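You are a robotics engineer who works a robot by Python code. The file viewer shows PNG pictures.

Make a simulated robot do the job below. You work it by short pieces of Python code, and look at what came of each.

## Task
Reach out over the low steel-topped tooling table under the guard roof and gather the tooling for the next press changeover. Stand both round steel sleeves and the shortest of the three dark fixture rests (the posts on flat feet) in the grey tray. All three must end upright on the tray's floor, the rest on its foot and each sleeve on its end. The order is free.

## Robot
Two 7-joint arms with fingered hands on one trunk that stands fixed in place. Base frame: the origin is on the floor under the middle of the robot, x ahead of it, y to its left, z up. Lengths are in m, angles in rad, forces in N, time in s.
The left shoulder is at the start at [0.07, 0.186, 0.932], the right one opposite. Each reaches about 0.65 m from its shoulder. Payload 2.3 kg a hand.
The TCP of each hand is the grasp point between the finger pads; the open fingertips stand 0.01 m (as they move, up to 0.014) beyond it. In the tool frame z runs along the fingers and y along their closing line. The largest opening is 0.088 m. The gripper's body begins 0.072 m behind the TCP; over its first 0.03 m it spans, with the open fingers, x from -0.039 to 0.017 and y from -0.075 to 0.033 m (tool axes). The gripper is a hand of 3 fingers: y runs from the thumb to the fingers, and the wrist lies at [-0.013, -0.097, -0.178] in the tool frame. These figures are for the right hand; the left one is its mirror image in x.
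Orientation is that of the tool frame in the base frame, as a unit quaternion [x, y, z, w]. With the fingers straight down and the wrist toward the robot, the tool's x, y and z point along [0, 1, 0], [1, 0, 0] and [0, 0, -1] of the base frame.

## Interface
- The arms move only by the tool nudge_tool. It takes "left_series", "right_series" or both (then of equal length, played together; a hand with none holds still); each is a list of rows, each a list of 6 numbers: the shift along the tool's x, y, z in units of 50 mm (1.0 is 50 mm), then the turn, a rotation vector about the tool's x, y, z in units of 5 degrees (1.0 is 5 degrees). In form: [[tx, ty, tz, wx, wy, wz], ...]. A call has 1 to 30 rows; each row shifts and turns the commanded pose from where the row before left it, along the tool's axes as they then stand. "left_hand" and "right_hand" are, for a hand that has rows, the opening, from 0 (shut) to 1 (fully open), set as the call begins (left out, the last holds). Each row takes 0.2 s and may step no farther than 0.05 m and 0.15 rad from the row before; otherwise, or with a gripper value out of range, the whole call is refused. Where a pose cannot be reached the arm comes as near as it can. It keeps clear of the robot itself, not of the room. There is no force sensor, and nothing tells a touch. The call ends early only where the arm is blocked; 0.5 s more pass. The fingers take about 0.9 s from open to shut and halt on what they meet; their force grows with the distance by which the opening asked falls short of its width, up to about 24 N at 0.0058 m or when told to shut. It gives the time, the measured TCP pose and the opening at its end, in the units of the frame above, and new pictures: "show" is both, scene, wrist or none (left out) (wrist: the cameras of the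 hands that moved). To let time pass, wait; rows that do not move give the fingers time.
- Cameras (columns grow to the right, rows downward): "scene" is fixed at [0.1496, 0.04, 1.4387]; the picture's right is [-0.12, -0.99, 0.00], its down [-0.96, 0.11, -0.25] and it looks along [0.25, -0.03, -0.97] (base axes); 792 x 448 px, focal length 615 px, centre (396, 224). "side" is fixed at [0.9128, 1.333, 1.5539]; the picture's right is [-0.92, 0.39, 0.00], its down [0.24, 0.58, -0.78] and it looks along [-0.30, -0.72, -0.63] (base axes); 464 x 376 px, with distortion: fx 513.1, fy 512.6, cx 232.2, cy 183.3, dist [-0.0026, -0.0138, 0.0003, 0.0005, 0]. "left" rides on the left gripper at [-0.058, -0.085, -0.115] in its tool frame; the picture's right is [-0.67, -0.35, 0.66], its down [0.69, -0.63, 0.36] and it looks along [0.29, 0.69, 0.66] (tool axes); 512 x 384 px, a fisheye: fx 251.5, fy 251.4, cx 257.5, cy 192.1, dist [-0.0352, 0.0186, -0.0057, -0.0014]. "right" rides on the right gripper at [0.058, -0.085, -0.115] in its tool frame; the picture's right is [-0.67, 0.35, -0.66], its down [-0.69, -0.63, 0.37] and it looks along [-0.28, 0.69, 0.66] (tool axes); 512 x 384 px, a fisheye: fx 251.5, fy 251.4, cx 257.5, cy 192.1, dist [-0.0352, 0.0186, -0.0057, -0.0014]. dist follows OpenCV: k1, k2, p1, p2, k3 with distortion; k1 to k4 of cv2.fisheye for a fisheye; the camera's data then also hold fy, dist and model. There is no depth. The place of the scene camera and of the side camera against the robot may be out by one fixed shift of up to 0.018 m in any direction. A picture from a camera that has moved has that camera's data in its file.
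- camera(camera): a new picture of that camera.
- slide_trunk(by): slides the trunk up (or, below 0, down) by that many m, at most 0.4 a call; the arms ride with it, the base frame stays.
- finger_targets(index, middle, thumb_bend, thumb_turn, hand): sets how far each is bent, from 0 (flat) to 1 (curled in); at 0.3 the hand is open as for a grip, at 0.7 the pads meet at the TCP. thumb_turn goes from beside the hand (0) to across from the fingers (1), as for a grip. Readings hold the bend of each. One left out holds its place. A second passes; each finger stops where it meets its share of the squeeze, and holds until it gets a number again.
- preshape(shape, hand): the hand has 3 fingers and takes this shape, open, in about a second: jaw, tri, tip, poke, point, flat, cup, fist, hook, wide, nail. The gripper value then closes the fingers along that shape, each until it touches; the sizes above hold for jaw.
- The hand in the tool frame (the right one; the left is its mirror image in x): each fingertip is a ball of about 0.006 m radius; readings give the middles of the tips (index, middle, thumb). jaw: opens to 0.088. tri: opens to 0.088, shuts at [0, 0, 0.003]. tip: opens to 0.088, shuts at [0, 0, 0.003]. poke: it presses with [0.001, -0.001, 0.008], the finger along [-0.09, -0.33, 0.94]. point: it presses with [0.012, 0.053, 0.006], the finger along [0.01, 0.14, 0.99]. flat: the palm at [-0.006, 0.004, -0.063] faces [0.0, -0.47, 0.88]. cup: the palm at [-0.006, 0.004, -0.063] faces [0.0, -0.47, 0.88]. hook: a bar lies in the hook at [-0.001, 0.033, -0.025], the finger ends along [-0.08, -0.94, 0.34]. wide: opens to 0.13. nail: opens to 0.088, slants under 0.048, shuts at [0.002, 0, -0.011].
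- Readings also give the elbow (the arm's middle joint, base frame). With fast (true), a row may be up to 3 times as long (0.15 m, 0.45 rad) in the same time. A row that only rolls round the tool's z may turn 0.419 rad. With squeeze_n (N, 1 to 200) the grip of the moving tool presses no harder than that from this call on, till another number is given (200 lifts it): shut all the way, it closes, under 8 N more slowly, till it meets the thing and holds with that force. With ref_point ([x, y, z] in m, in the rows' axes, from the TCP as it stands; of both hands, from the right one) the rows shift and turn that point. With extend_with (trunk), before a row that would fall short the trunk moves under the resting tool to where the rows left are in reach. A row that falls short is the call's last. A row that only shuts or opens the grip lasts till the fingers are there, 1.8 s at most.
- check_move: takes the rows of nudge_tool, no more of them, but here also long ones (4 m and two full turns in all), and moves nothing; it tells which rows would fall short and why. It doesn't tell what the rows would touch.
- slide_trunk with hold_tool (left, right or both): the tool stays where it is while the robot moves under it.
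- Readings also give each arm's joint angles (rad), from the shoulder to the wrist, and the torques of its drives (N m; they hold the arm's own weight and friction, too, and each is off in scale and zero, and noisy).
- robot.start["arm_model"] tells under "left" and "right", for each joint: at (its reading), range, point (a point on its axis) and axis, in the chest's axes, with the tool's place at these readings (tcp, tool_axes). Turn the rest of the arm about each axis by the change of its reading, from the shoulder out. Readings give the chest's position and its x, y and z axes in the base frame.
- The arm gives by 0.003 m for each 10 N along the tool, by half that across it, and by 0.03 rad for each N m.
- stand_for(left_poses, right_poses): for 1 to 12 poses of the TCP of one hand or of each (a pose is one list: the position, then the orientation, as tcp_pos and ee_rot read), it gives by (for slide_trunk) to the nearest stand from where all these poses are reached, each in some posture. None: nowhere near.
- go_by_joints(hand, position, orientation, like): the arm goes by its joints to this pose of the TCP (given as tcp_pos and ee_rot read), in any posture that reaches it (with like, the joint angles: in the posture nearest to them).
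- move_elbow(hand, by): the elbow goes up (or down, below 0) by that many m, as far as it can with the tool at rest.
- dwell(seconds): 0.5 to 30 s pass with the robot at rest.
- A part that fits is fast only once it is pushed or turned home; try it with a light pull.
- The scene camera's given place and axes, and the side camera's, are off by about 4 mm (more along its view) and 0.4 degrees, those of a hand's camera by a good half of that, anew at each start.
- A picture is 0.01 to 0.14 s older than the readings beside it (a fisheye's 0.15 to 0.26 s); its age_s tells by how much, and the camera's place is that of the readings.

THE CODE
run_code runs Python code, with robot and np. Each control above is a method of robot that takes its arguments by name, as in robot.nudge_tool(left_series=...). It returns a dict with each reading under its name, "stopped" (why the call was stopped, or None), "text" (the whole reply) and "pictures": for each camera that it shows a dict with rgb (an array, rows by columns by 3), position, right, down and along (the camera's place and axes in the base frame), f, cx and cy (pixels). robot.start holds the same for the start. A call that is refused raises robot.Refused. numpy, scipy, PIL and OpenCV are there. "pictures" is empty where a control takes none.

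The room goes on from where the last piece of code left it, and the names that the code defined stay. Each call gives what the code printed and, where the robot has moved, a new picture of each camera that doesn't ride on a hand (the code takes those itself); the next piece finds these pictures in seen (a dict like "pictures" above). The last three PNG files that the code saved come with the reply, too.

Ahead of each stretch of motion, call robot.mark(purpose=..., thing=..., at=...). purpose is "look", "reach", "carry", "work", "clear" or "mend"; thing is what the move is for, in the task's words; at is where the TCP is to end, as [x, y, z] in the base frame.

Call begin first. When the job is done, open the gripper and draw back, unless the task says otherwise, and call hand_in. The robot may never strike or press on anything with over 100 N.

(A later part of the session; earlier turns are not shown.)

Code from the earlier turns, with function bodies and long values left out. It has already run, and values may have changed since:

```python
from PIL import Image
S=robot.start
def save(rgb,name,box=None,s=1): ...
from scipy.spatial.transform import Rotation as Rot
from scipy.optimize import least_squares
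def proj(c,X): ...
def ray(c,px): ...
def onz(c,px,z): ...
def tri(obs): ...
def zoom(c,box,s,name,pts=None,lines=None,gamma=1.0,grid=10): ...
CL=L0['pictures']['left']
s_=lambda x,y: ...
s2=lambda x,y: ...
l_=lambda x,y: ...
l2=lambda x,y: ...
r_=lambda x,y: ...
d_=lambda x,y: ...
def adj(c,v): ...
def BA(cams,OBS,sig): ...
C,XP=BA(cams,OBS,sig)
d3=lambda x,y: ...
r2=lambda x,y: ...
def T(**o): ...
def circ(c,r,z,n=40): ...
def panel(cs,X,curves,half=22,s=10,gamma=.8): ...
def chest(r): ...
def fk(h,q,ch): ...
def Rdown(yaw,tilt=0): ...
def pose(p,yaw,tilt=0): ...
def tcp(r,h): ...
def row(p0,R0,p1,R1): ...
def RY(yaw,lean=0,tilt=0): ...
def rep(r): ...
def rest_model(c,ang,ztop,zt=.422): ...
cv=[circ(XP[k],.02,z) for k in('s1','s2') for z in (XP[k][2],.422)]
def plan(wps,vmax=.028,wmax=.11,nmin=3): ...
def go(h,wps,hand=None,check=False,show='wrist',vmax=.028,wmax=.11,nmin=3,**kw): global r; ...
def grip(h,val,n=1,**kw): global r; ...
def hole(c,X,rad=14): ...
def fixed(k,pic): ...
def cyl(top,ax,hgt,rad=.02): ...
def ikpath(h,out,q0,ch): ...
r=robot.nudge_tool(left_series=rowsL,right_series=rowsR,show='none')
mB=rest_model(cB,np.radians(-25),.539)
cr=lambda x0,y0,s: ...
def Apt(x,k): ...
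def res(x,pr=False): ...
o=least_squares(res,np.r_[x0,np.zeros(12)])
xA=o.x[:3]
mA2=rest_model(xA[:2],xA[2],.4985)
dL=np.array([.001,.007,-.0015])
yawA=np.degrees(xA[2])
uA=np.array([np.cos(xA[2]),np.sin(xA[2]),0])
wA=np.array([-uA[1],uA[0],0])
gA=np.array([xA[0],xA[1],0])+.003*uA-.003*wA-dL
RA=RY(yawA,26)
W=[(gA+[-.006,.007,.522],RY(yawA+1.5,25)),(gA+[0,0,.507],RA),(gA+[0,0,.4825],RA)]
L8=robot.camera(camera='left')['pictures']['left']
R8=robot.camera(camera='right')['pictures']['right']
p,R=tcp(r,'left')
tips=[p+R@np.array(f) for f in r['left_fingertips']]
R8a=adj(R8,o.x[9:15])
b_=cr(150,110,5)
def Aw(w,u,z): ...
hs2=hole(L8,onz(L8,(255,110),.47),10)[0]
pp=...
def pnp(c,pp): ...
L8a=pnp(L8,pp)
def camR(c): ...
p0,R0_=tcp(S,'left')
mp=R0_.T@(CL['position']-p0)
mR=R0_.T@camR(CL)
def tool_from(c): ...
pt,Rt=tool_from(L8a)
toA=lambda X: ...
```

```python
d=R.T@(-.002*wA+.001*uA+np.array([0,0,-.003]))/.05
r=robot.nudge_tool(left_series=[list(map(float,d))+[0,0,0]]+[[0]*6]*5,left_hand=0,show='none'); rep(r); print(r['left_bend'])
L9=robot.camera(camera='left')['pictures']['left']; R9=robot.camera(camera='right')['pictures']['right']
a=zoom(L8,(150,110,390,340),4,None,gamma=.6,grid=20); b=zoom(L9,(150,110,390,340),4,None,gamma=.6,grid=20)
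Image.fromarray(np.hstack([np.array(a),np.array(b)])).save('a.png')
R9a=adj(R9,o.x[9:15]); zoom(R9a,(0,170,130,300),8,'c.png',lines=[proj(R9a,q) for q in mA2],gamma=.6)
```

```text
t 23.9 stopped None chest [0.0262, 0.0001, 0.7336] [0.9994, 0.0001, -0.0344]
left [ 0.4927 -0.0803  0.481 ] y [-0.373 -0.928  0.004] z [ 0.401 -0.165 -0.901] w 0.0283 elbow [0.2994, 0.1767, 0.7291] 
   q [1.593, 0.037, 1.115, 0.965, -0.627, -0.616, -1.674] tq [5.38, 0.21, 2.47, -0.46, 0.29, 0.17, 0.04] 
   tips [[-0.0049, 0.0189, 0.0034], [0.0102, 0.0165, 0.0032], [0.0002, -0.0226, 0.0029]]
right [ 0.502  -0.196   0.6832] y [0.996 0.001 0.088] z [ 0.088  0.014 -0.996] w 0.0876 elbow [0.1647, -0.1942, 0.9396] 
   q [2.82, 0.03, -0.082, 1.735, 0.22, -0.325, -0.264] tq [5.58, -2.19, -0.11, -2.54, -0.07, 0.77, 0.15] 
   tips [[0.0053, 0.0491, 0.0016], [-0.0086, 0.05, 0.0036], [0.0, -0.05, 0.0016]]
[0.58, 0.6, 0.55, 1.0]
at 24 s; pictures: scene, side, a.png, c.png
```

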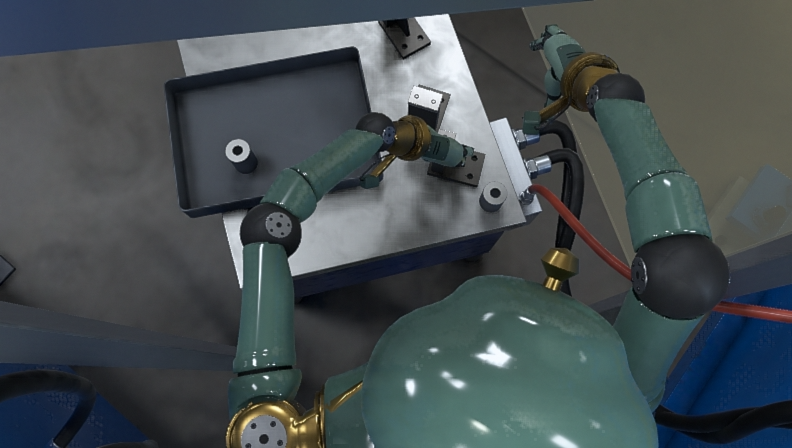

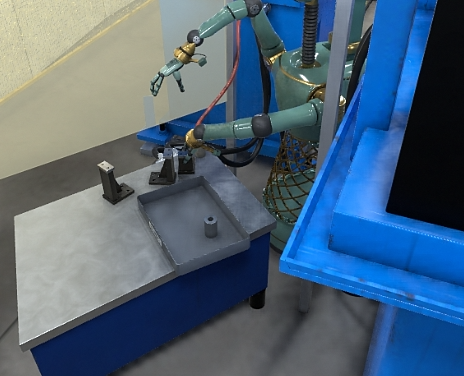

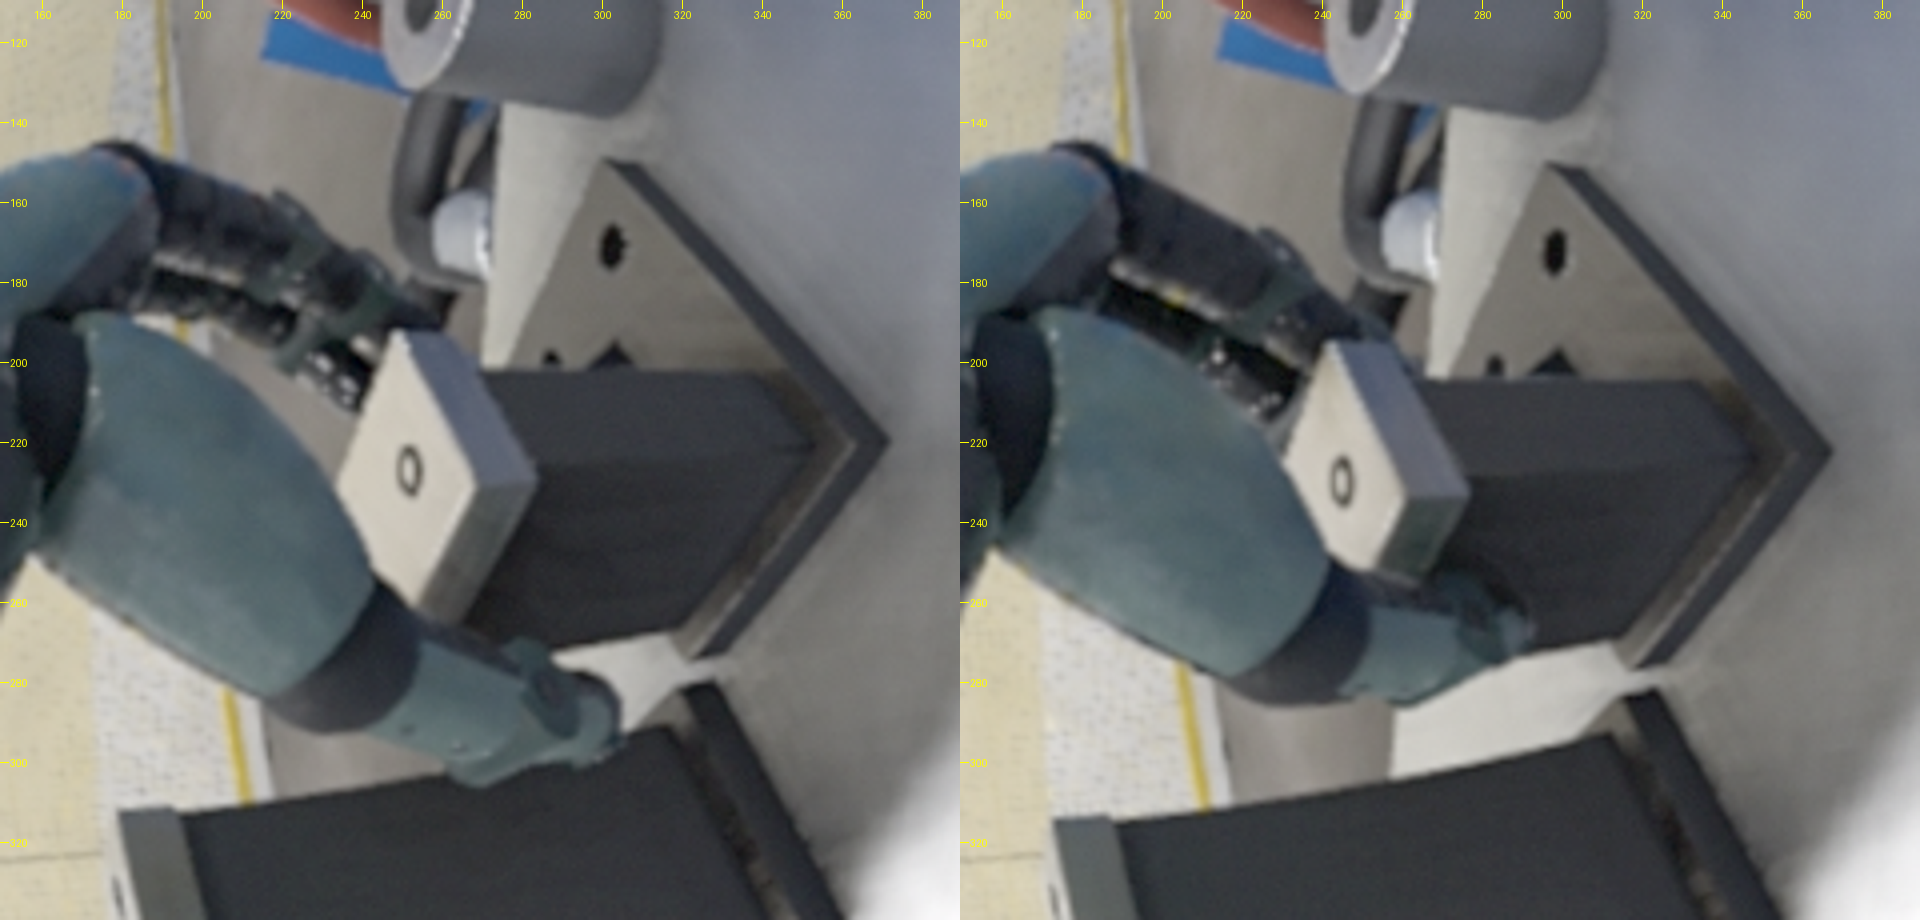

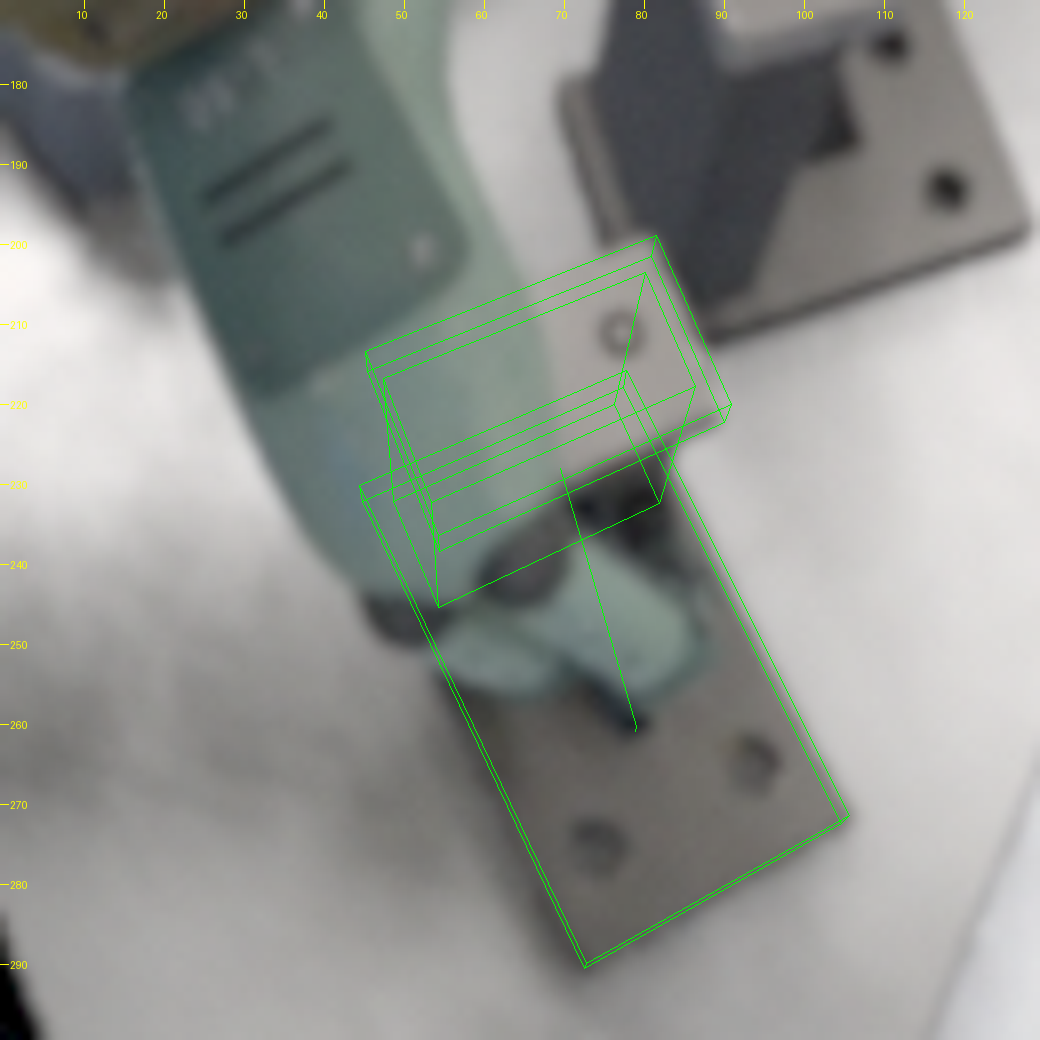

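```python
tA=np.array([.55,.175])
robot.mark(purpose='carry',thing='the shortest fixture rest',at=[*tA,.49])
p,R=tcp(r,'left'); pg,Rg=p,R
go('left',[(p+[-.002,.003,.013],R),(p+[-.008,.010,.034],R)],vmax=.011,show='none'); print(r['left_bend'])
L10=robot.camera(camera='left')['pictures']['left']; R10=robot.camera(camera='right')['pictures']['right']
a=zoom(L9,(150,110,390,340),4,None,gamma=.6,grid=20); b=zoom(L10,(150,110,390,340),4,None,gamma=.6,grid=20)
Image.fromarray(np.hstack([np.array(a),np.array(b)])).save('a.png')
R10a=adj(R10,o.x[9:15]); zoom(R10a,(0,160,130,310),8,'c.png',gamma=.6)
```

```text
t 26.1 stopped None chest [0.0282, 0.0005, 0.7335] [0.9993, 0.0001, -0.037]
left [ 0.4828 -0.0708  0.515 ] y [-0.374 -0.928 -0.005] z [ 0.404 -0.158 -0.901] w 0.0116 elbow [0.3, 0.1961, 0.7587] 
   q [1.747, 0.127, 1.079, 1.187, -0.63, -0.571, -1.564] tq [8.17, 1.4, 5.89, -1.64, 0.61, 1.06, -0.05] 
   tips [[-0.0053, 0.0088, 0.0026], [0.0084, 0.0089, 0.0053], [-0.0006, -0.018, 0.0021]]
right [ 0.5023 -0.1964  0.6828] y [0.996 0.001 0.088] z [ 0.088  0.017 -0.996] w 0.0876 elbow [0.1609, -0.1948, 0.9417] 
   q [2.829, 0.03, -0.082, 1.742, 0.218, -0.323, -0.264] tq [5.24, -2.38, 0.14, -2.3, -0.1, 0.76, 0.16] 
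   tips [[0.0053, 0.0491, 0.0016], [-0.0086, 0.05, 0.0036], [0.0, -0.05, 0.0016]]
[0.69, 0.66, 0.57, 1.0]
at 26 s; pictures: scene, side, a.png, c.png
```

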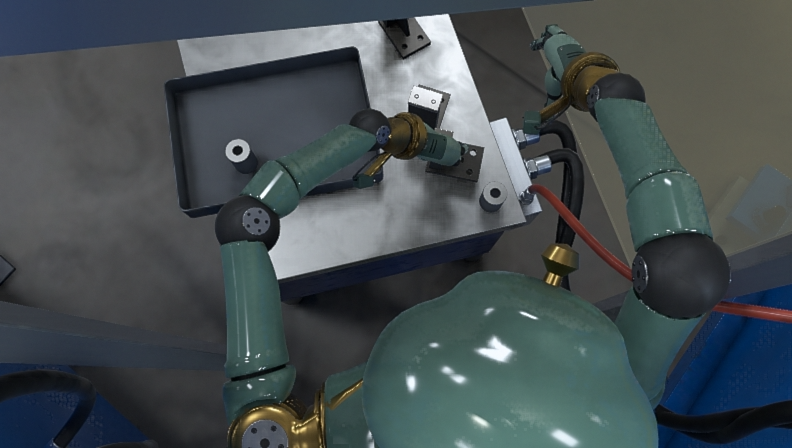

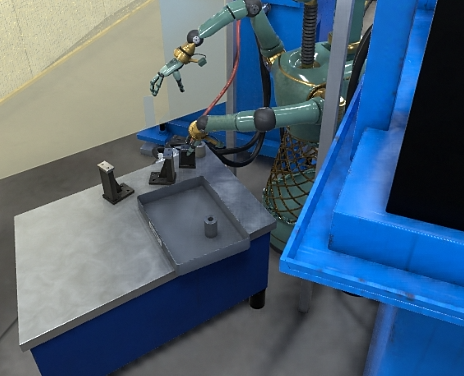

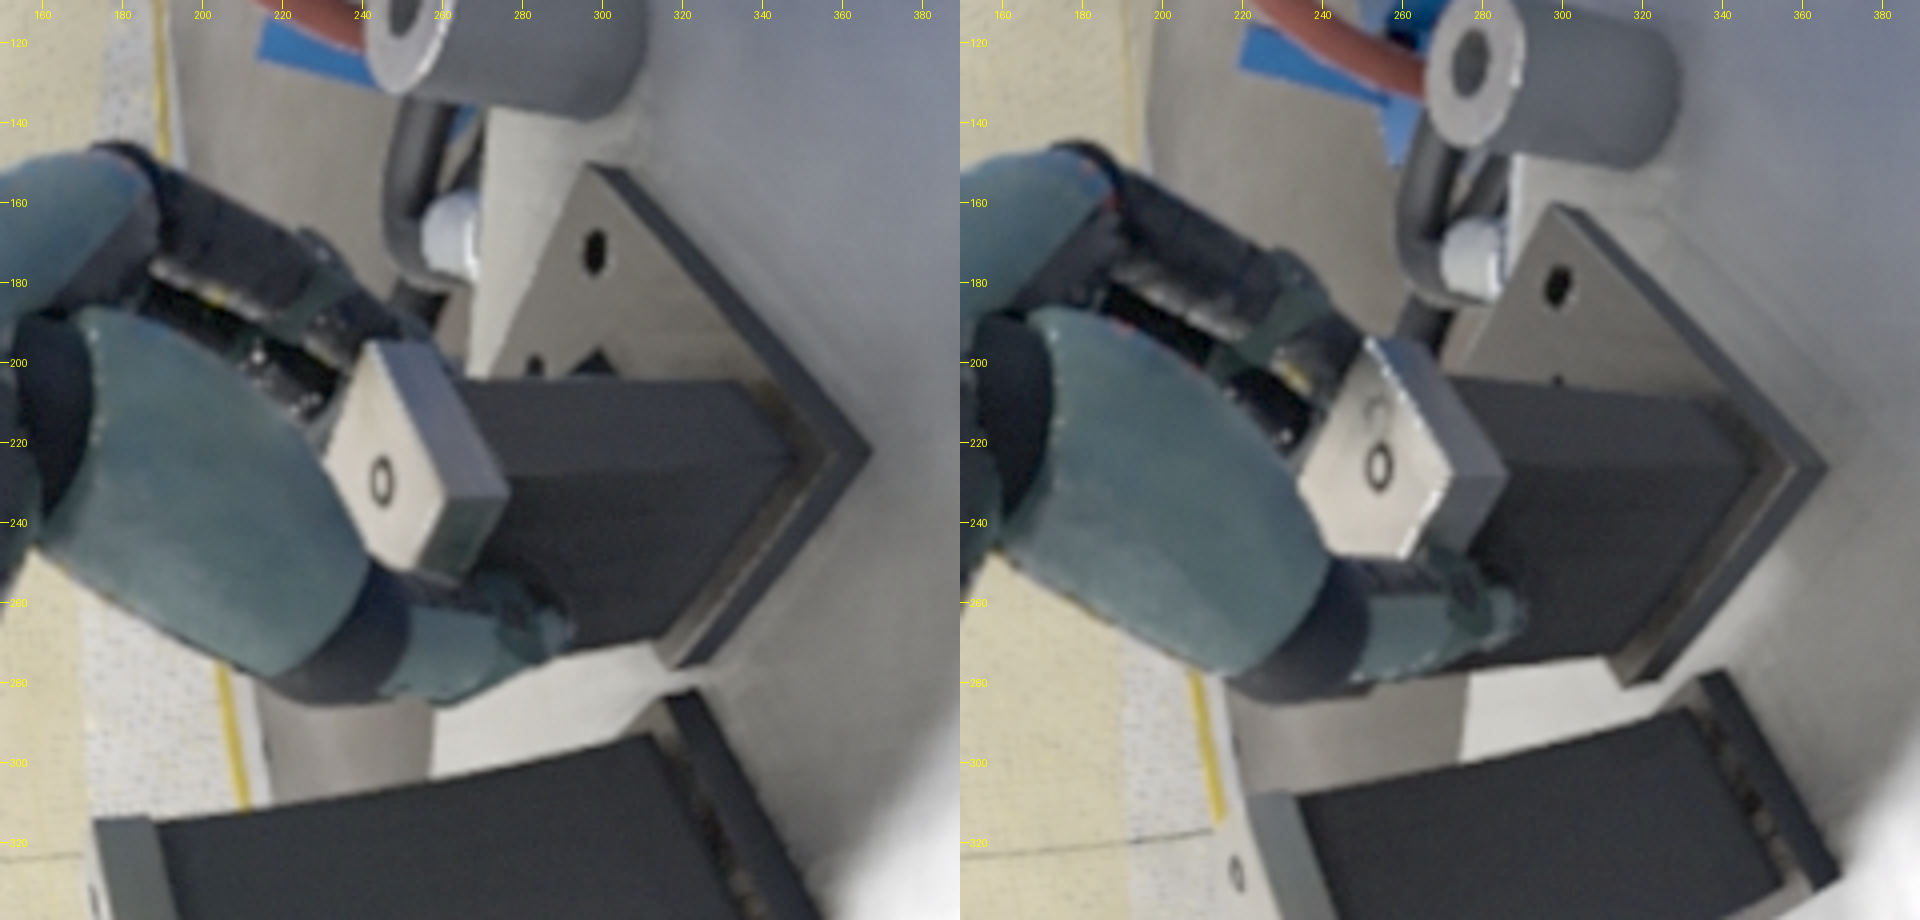

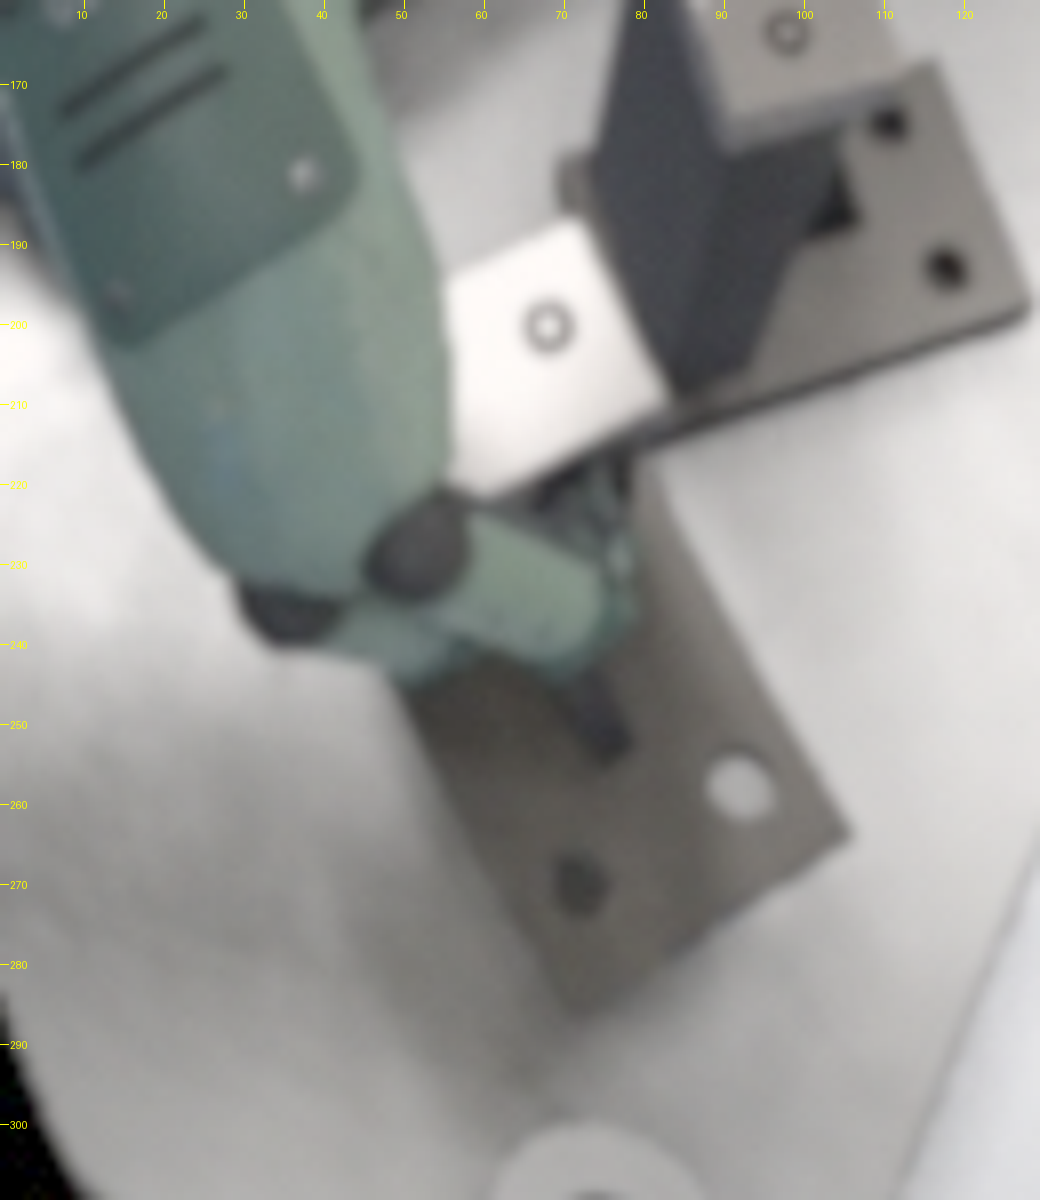

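```python
e_=cr(150,110,4); f_=cr(0,160,8)
# body frame: (u, w, z) with z from the table
MP={'An':(0,-.0139,.0765),'Af':(0,.0139,.0765),'Ahn':(.0575,-.0167,.0095),'Ahf':(.0575,.0167,.0095),'fnf':(.074,-.029,.009),'fff':(.074,.029,.009),'fnb':(-.015,-.029,0),'ffb':(-.015,.029,0),'cnb':(-.012,-.0255,.0765),'cnb0':(-.012,-.0255,.0685),'cnf':(.017,-.0255,.0765)}
o9={'An':e_(382,481),'Ahn':e_(596,252),'fnf':e_(586,162),'fnb':e_(873,451),'ffb':e_(683,668),'cnb':e_(446,497),'cnb0':e_(509,494),'cnf':e_(368,340)}
o10={'An':e_(419,467),'Ahn':e_(598,287),'fnf':e_(593,203),'fnb':e_(869,467),'ffb':e_(688,683),'cnb':e_(492,474),'cnb0':e_(547,472),'cnf':e_(411,339)}
def fitbody(obs,t0,R0b):
    def f(x):
        Rb=Rot.from_rotvec(x[3:]).as_matrix()@R0b
        return np.concatenate([proj(c,t0+x[:3]+Rb@np.array(MP[k]))[0]-q for c,ob in obs for k,q in ob.items()])
    s=least_squares(f,np.zeros(6)); Rb=Rot.from_rotvec(s.x[3:]).as_matrix()@R0b; t=t0+s.x[:3]
    cz=[(t+Rb@np.array([a,b,0]))[2] for a in(-.015,.074) for b in(-.029,.029)]
    print('origin',t.round(4),'u',Rb[:,0].round(3),'up',Rb[:,2].round(3),'tilt',np.degrees(np.arccos(Rb[2,2])).round(1),'corner z',np.round(cz,4),'rms',np.sqrt((s.fun**2).mean()).round(2))
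    return t,Rb
R0b=np.c_[uA,wA,[0,0,1]]; t0=Aw(0,0,.422)
t9,Rb9=fitbody([(L9,o9)],t0,R0b)
t10,Rb10=fitbody([(L10,o10)],t0+[0,0,.03],R0b)
fitbody([(R10a,{'Af':f_(548,326),'Ahf':f_(741,789),'Ahn':f_(580,885),'fff':f_(852,835)}),(adj(L10,np.r_[0,.0068,0,0,0,0]),o10)],t0+[0,0,.03],R0b)
p,R=tcp(r,'left'); print('in tool before',(Rg.T@(t9-pg)).round(4),'now',(R.T@(t10-p)).round(4), 'rot in tool deg',np.degrees(Rot.from_matrix((R.T@Rb10)@(Rg.T@Rb9).T).as_rotvec()).round(1))
```

```text
origin [ 0.4969 -0.0795  0.4241] u [-0.39  -0.921  0.015] up [-0.009  0.021  1.   ] tilt 1.3 corner z [0.4234 0.4243 0.4248 0.4257] rms 1.27
origin [ 0.4944 -0.075   0.4523] u [-0.331 -0.943 -0.003] up [-0.092  0.03   0.995] tilt 5.6 corner z [0.4495 0.4551 0.4492 0.4549] rms 0.94
origin [ 0.4942 -0.0669  0.4532] u [-0.322 -0.947 -0.   ] up [-0.096  0.032  0.995] tilt 5.8 corner z [0.4503 0.4562 0.4503 0.4561] rms 0.94
in tool before [-0.0215 -0.0025  0.0528] now [-0.0161 -0.0001  0.0619] rot in tool deg [ 2.1  4.6 -3. ]
at 26 s; pictures: none, as the robot has not moved
```

```python
tb=R.T@(t10-p); Bb=R.T@Rb10      # body in tool
def Rlevel(yaw,frac=1.):
    u=np.array([np.cos(np.radians(yaw)),np.sin(np.radians(yaw)),0]); return np.c_[u,[-u[1],u[0],0],[0,0,1]]@Bb.T
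def corners(p,R): return np.array([p+R@(tb+Bb@np.array([a,b,0])) for a,b in((-.015,-.029),(.074,-.029),(.074,.029),(-.015,.029))])
def dense(c): return np.vstack([np.linspace(c[i],c[(i+1)%4],15) for i in range(4)])
Bp=dense(mB[0][:4])
yA=np.degrees(np.arctan2(Rb10[1,0],Rb10[0,0])); print(yA)
tA=np.array([.548,.172])
W=[([.477,-.045,.547],Rlevel(-106)),([.482,.02,.556],Rlevel(-82)),([.505,.10,.557],Rlevel(-52)),([.54,.16,.548],Rlevel(-36)),([*tA,.528],Rlevel(-35)),([*tA,.502],Rlevel(-35))]
rows,out=plan([tcp(r,'left')]+[(np.array(a),b) for a,b in W],.02,.085)
ik=ikpath('left',out,r['left_joint angles'],chest(r))
for (pp_,RR_),(q_,e) in zip(out,ik):
    cs=corners(pp_+[0,.005,0],RR_); d=dense(cs)
    print(pp_.round(3),'low',cs[:,2].min().round(3),'ymin',cs[:,1].min().round(3),'gapB',np.linalg.norm(d[:,None,:2]-Bp[None,:,:2],axis=2).min().round(3),'elbow',e.round(3))
print(robot.check_move(left_series=rows)['text'])
```

```text
-109.3553584321463
[ 0.483 -0.071  0.515] low 0.449 ymin -0.149 gapB 0.014 elbow [0.296 0.189 0.753]
[ 0.482 -0.067  0.521] low 0.456 ymin -0.145 gapB 0.018 elbow [0.295 0.191 0.757]
[ 0.479 -0.058  0.536] low 0.471 ymin -0.135 gapB 0.026 elbow [0.294 0.196 0.768]
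[ 0.477 -0.045  0.547] low 0.483 ymin -0.121 gapB 0.034 elbow [0.291 0.205 0.778]
[ 0.477 -0.033  0.55 ] low 0.486 ymin -0.108 gapB 0.036 elbow [0.288 0.217 0.786]
[ 0.478 -0.02   0.553] low 0.489 ymin -0.093 gapB 0.035 elbow [0.284 0.228 0.796]
[ 0.479 -0.007  0.554] low 0.491 ymin -0.078 gapB 0.03 elbow [0.278 0.236 0.808]
[0.48  0.006 0.555] low 0.492 ymin -0.064 gapB 0.023 elbow [0.272 0.24  0.821]
[0.482 0.019 0.556] low 0.492 ymin -0.052 gapB 0.022 elbow [0.266 0.242 0.832]
[0.484 0.032 0.556] low 0.493 ymin -0.041 gapB 0.022 elbow [0.261 0.242 0.842]
[0.486 0.044 0.557] low 0.493 ymin -0.029 gapB 0.022 elbow [0.256 0.24  0.852]
[0.49  0.056 0.557] low 0.493 ymin -0.016 gapB 0.028 elbow [0.251 0.236 0.86 ]
[0.494 0.068 0.557] low 0.493 ymin -0.003 gapB 0.04 elbow [0.248 0.231 0.867]
[0.498 0.081 0.557] low 0.493 ymin 0.011 gapB 0.05 elbow [0.245 0.226 0.872]
[0.503 0.095 0.557] low 0.493 ymin 0.027 gapB 0.058 elbow [0.243 0.221 0.876]
[0.51  0.111 0.557] low 0.493 ymin 0.045 gapB 0.068 elbow [0.242 0.217 0.877]
[0.52  0.129 0.555] low 0.491 ymin 0.066 gapB 0.087 elbow [0.244 0.213 0.876]
[0.531 0.147 0.552] low 0.488 ymin 0.088 gapB 0.109 elbow [0.248 0.211 0.871]
[0.541 0.161 0.547] low 0.484 ymin 0.104 gapB 0.126 elbow [0.253 0.215 0.864]
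[0.548 0.172 0.531] low 0.468 ymin 0.115 gapB 0.139 elbow [0.261 0.22  0.85 ]
[0.548 0.172 0.516] low 0.452 ymin 0.116 gapB 0.14 elbow [0.267 0.22  0.841]
[0.548 0.172 0.506] low 0.442 ymin 0.116 gapB 0.14 elbow [0.27  0.219 0.834]
[0.548 0.172 0.502] low 0.438 ymin 0.116 gapB 0.14 elbow [0.271 0.219 0.832]
every row is in reach
left fingertips at the last pose, as now bent (base frame): [[0.552, 0.165, 0.496], [0.561, 0.176, 0.499], [0.532, 0.184, 0.498]]
at 26 s; pictures: scene, side
```

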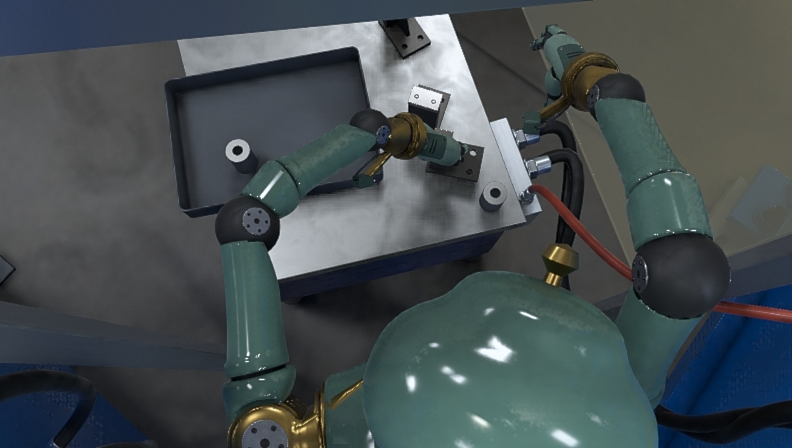

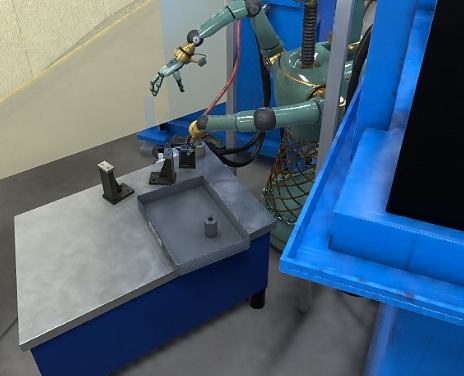

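```python
W=[([.473,-.045,.549],Rlevel(-106)),([.474,.02,.56],Rlevel(-83)),([.502,.10,.56],Rlevel(-53)),([.539,.16,.55],Rlevel(-36)),([*tA,.53],Rlevel(-35)),([*tA,.503],Rlevel(-35))]
go('left',W,vmax=.021,wmax=.09,show='none'); print(r['left_bend'])
L11=robot.camera(camera='left')['pictures']['left']
a=zoom(L10,(150,110,390,340),4,None,gamma=.6,grid=20); b=zoom(L11,(150,110,390,340),4,None,gamma=.6,grid=20)
Image.fromarray(np.hstack([np.array(a),np.array(b)])).save('a.png')
```

```text
t 31.4 stopped None chest [0.0273, 0.0002, 0.7325] [0.9993, 0.0, -0.0374]
left [0.5487 0.1725 0.5028] y [ 0.794 -0.607  0.007] z [ 0.21   0.264 -0.941] w 0.0114 elbow [0.269, 0.2186, 0.842] 
   q [2.168, 0.159, 0.148, 1.531, -0.33, 0.089, -0.56] tq [9.13, 0.33, 1.69, -4.5, -0.01, 1.34, 0.03] 
   tips [[-0.0065, 0.0079, 0.0031], [0.0076, 0.0082, 0.004], [-0.0006, -0.018, 0.0021]]
right [ 0.5045 -0.1966  0.6836] y [ 0.996 -0.002  0.088] z [ 0.088  0.011 -0.996] w 0.0876 elbow [0.1606, -0.1946, 0.9422] 
   q [2.827, 0.031, -0.082, 1.742, 0.218, -0.321, -0.265] tq [5.52, -2.2, 0.0, -2.52, -0.09, 0.75, 0.15] 
   tips [[0.0053, 0.0491, 0.0016], [-0.0086, 0.05, 0.0036], [0.0, -0.05, 0.0016]]
[0.69, 0.68, 0.56, 1.0]
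at 31 s; pictures: scene, side, a.png
```

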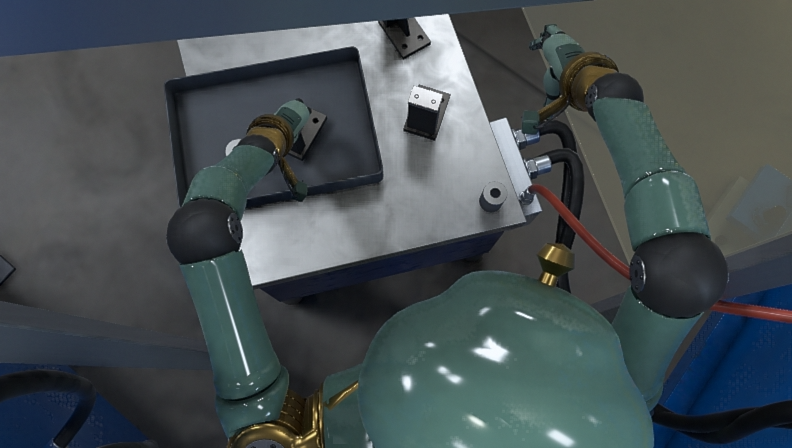

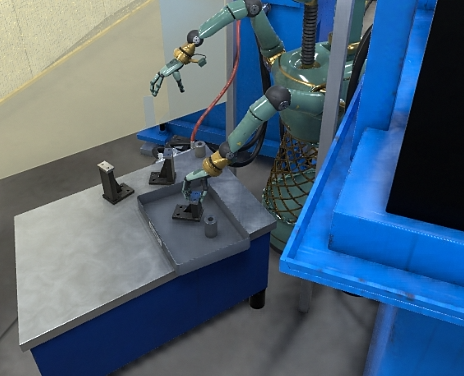

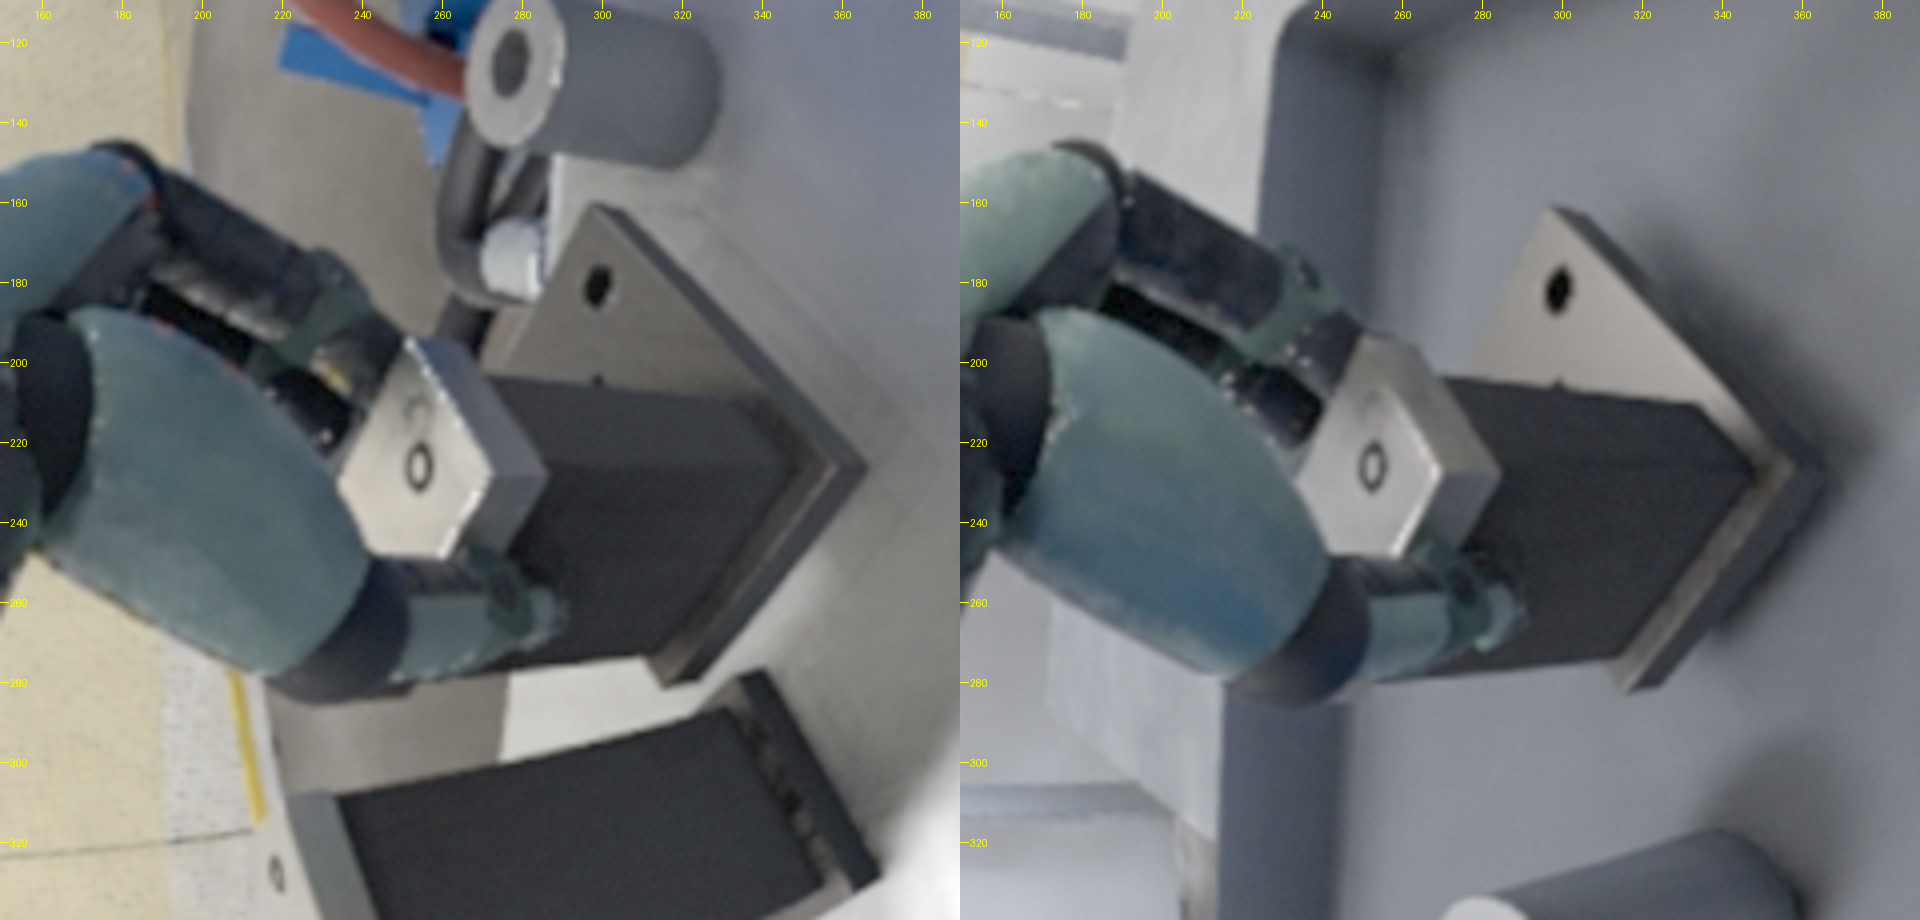

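```python
p,R=tcp(r,'left')
go('left',[(p+[0,0,-.0145],R)],vmax=.007,show='none')
L12=robot.camera(camera='left')['pictures']['left']
a=zoom(L11,(150,110,390,340),4,None,gamma=.6,grid=20); b=zoom(L12,(150,110,390,340),4,None,gamma=.6,grid=20)
Image.fromarray(np.hstack([np.array(a),np.array(b)])).save('a.png')
```

```text
t 32.6 stopped None chest [0.0268, 0.0001, 0.7326] [0.9993, 0.0, -0.0367]
left [0.5486 0.1725 0.4885] y [ 0.794 -0.607  0.011] z [ 0.216  0.265 -0.94 ] w 0.0113 elbow [0.2743, 0.2191, 0.8305] 
   q [2.119, 0.155, 0.145, 1.517, -0.328, 0.129, -0.564] tq [7.67, -0.12, 1.2, -3.56, 0.04, 1.11, 0.01] 
   tips [[-0.0065, 0.0079, 0.0031], [0.0076, 0.0082, 0.004], [-0.0006, -0.018, 0.0021]]
right [ 0.5043 -0.1967  0.6838] y [ 0.996 -0.002  0.088] z [ 0.088  0.011 -0.996] w 0.0876 elbow [0.1606, -0.1946, 0.9422] 
   q [2.826, 0.031, -0.082, 1.742, 0.218, -0.321, -0.264] tq [4.98, -2.26, 0.05, -2.72, -0.1, 0.69, 0.16] 
   tips [[0.0053, 0.0491, 0.0016], [-0.0086, 0.05, 0.0036], [0.0, -0.05, 0.0016]]
at 33 s; pictures: scene, side, a.png
```

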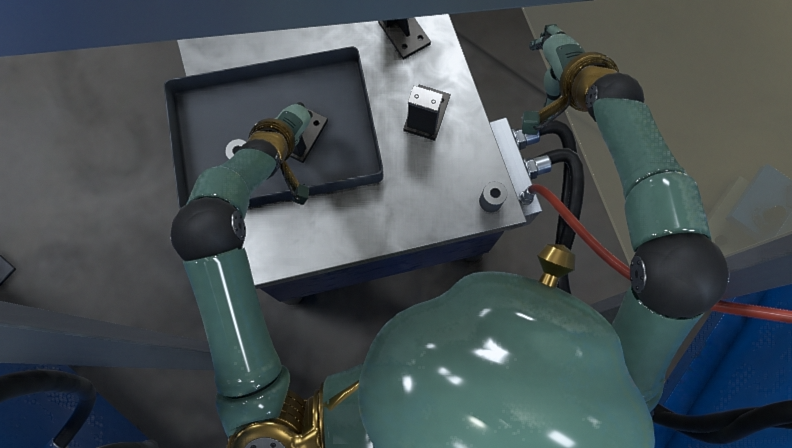

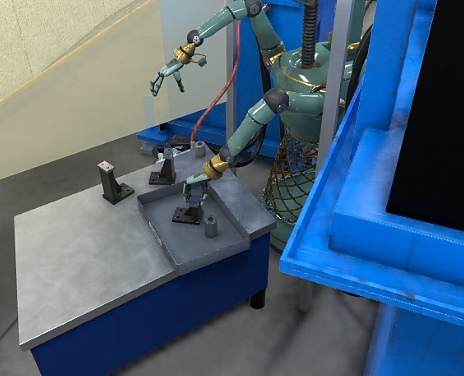

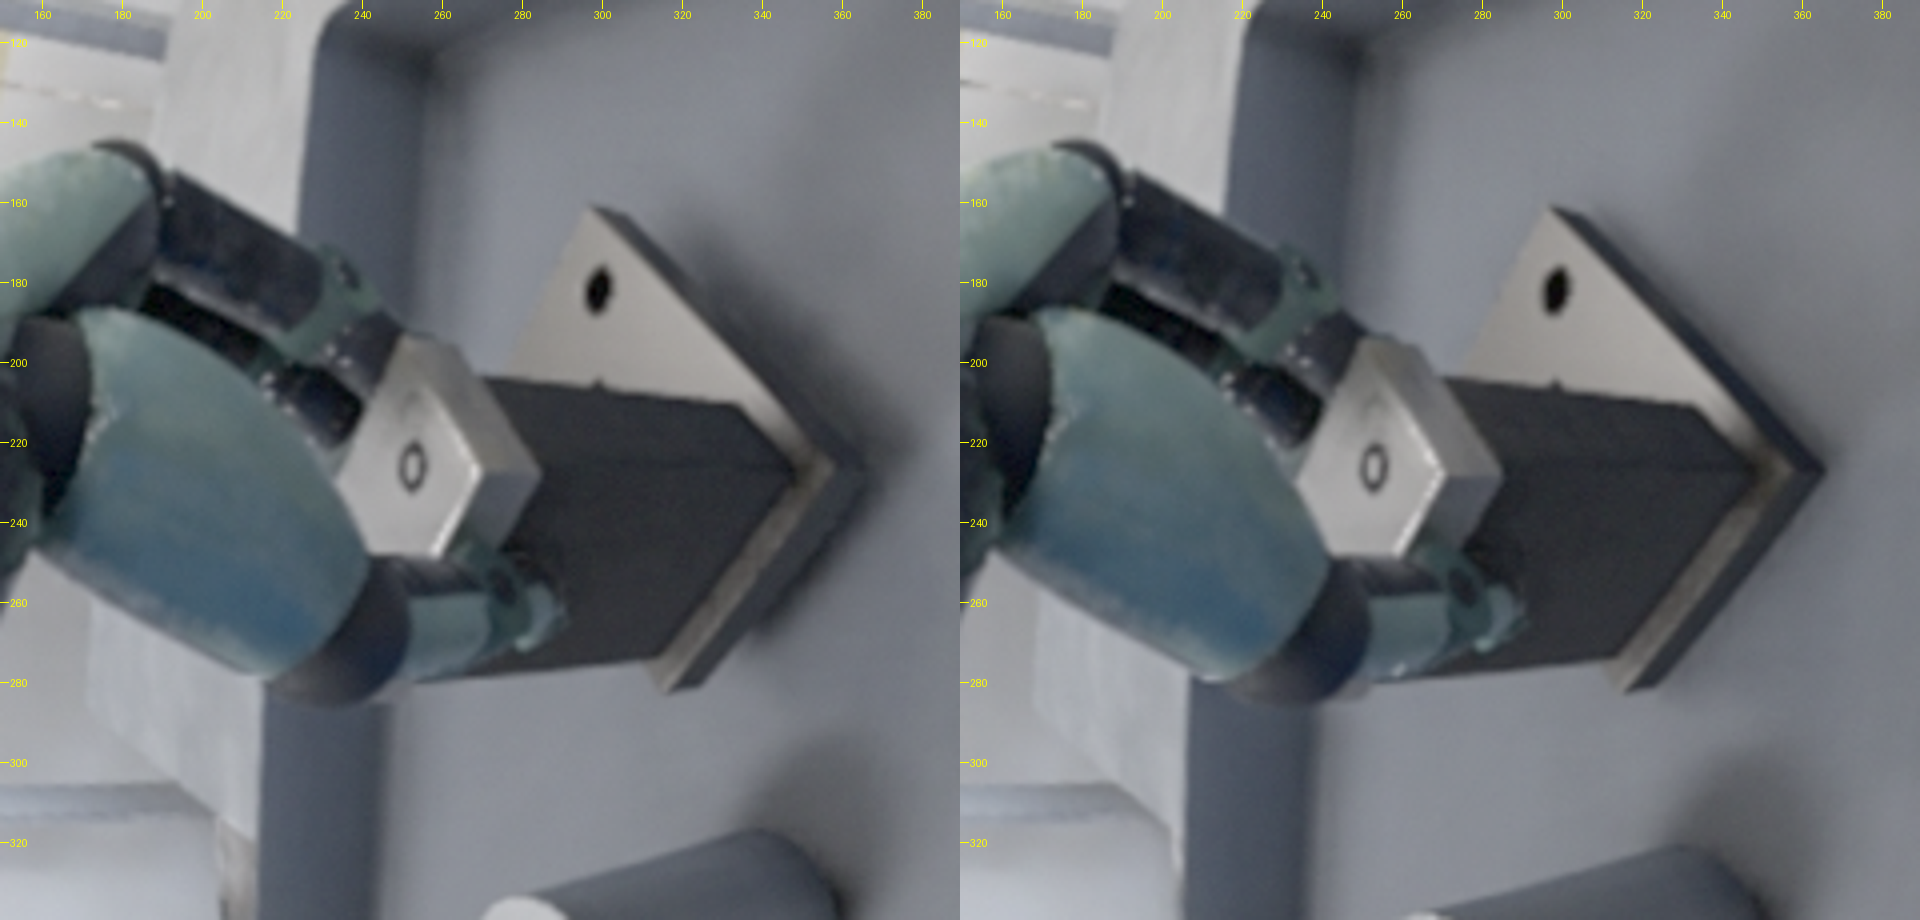

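```python
robot.mark(purpose='clear',thing='the shortest fixture rest',at=[.548,.172,.545])
grip('left',.8)
L13=robot.camera(camera='left')['pictures']['left']
a=zoom(L12,(150,110,390,340),4,None,gamma=.6,grid=20); b=zoom(L13,(150,110,390,340),4,None,gamma=.6,grid=20)
Image.fromarray(np.hstack([np.array(a),np.array(b)])).save('a.png')
p,R=tcp(r,'left')
s2c=np.array([XP['s2'][0],XP['s2'][1],0])-[.001,.006,0]; Rs2=RY(-45)
W=[(p+[0,0,.04],R),([.52,.12,.552],RY(-39,14)),([.45,-.06,.54],RY(-43,3)),(s2c+[.004,.008,.515],Rs2),(s2c+[0,0,.495],Rs2)]
rows,out=plan([tcp(r,'left')]+[(np.array(a),b) for a,b in W],.03,.1)
print([(o_[0].round(3).tolist(),e.round(3).tolist()) for o_,(q_,e) in zip(out,ikpath('left',out,r['left_joint angles'],chest(r)))])
print(robot.check_move(left_series=rows+[[0,0,.95,0,0,0]])['text'])
```

```text
t 34.8 stopped None chest [0.0256, 0.0012, 0.7328] [0.9994, 0.0, -0.0343]
left [0.5465 0.1743 0.4868] y [ 0.797 -0.604  0.011] z [ 0.216  0.268 -0.939] w 0.0701 elbow [0.2746, 0.2153, 0.8271] 
   q [2.108, 0.148, 0.14, 1.511, -0.323, 0.14, -0.56] tq [5.45, -0.34, 0.53, -1.51, 0.08, 0.34, 0.07] 
   tips [[-0.0058, 0.0404, 0.0023], [0.0086, 0.0427, 0.0021], [-0.0002, -0.0426, 0.0025]]
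right [ 0.5021 -0.1952  0.682 ] y [ 0.996 -0.001  0.09 ] z [ 0.09   0.014 -0.996] w 0.0876 elbow [0.1656, -0.1945, 0.9423] 
   q [2.817, 0.031, -0.082, 1.733, 0.218, -0.323, -0.264] tq [5.67, -2.44, 0.04, -2.62, -0.11, 0.74, 0.17] 
   tips [[0.0053, 0.0491, 0.0016], [-0.0086, 0.05, 0.0036], [0.0, -0.05, 0.0016]]
[([0.546, 0.174, 0.487], [0.274, 0.22, 0.821]), ([0.546, 0.174, 0.498], [0.27, 0.22, 0.828]), ([0.546, 0.174, 0.521], [0.262, 0.222, 0.843]), ([0.542, 0.166, 0.538], [0.255, 0.221, 0.854]), ([0.528, 0.137, 0.55], [0.249, 0.213, 0.866]), ([0.516, 0.11, 0.552], [0.246, 0.202, 0.871]), ([0.505, 0.084, 0.551], [0.244, 0.19, 0.874]), ([0.494, 0.058, 0.55], [0.243, 0.176, 0.876]), ([0.484, 0.031, 0.549], [0.241, 0.16, 0.876]), ([0.473, 0.004, 0.546], [0.239, 0.144, 0.875]), ([0.463, -0.023, 0.544], [0.236, 0.128, 0.872]), ([0.454, -0.05, 0.541], [0.233, 0.111, 0.868]), ([0.444, -0.078, 0.538], [0.229, 0.093, 0.862]), ([0.434, -0.108, 0.532], [0.233, 0.086, 0.851]), ([0.425, -0.134, 0.524], [0.243, 0.084, 0.833]), ([0.419, -0.149, 0.513], [0.25, 0.083, 0.818]), ([0.416, -0.154, 0.5], [0.256, 0.082, 0.804]), ([0.415, -0.156, 0.495], [0.258, 0.082, 0.799])]
left hand would fall short: row 15 (row 15: the arm would meet the robot's body; short by 0.02 m and 0.0 rad; another posture of the arm reaches the last pose; with extend_with the robot looks for a place from which the rows are in reach)
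left fingertips at the last pose, as now bent (base frame): [[0.442, -0.19, 0.444], [0.452, -0.181, 0.445], [0.386, -0.127, 0.445]]
at 35 s; pictures: scene, side, a.png
```

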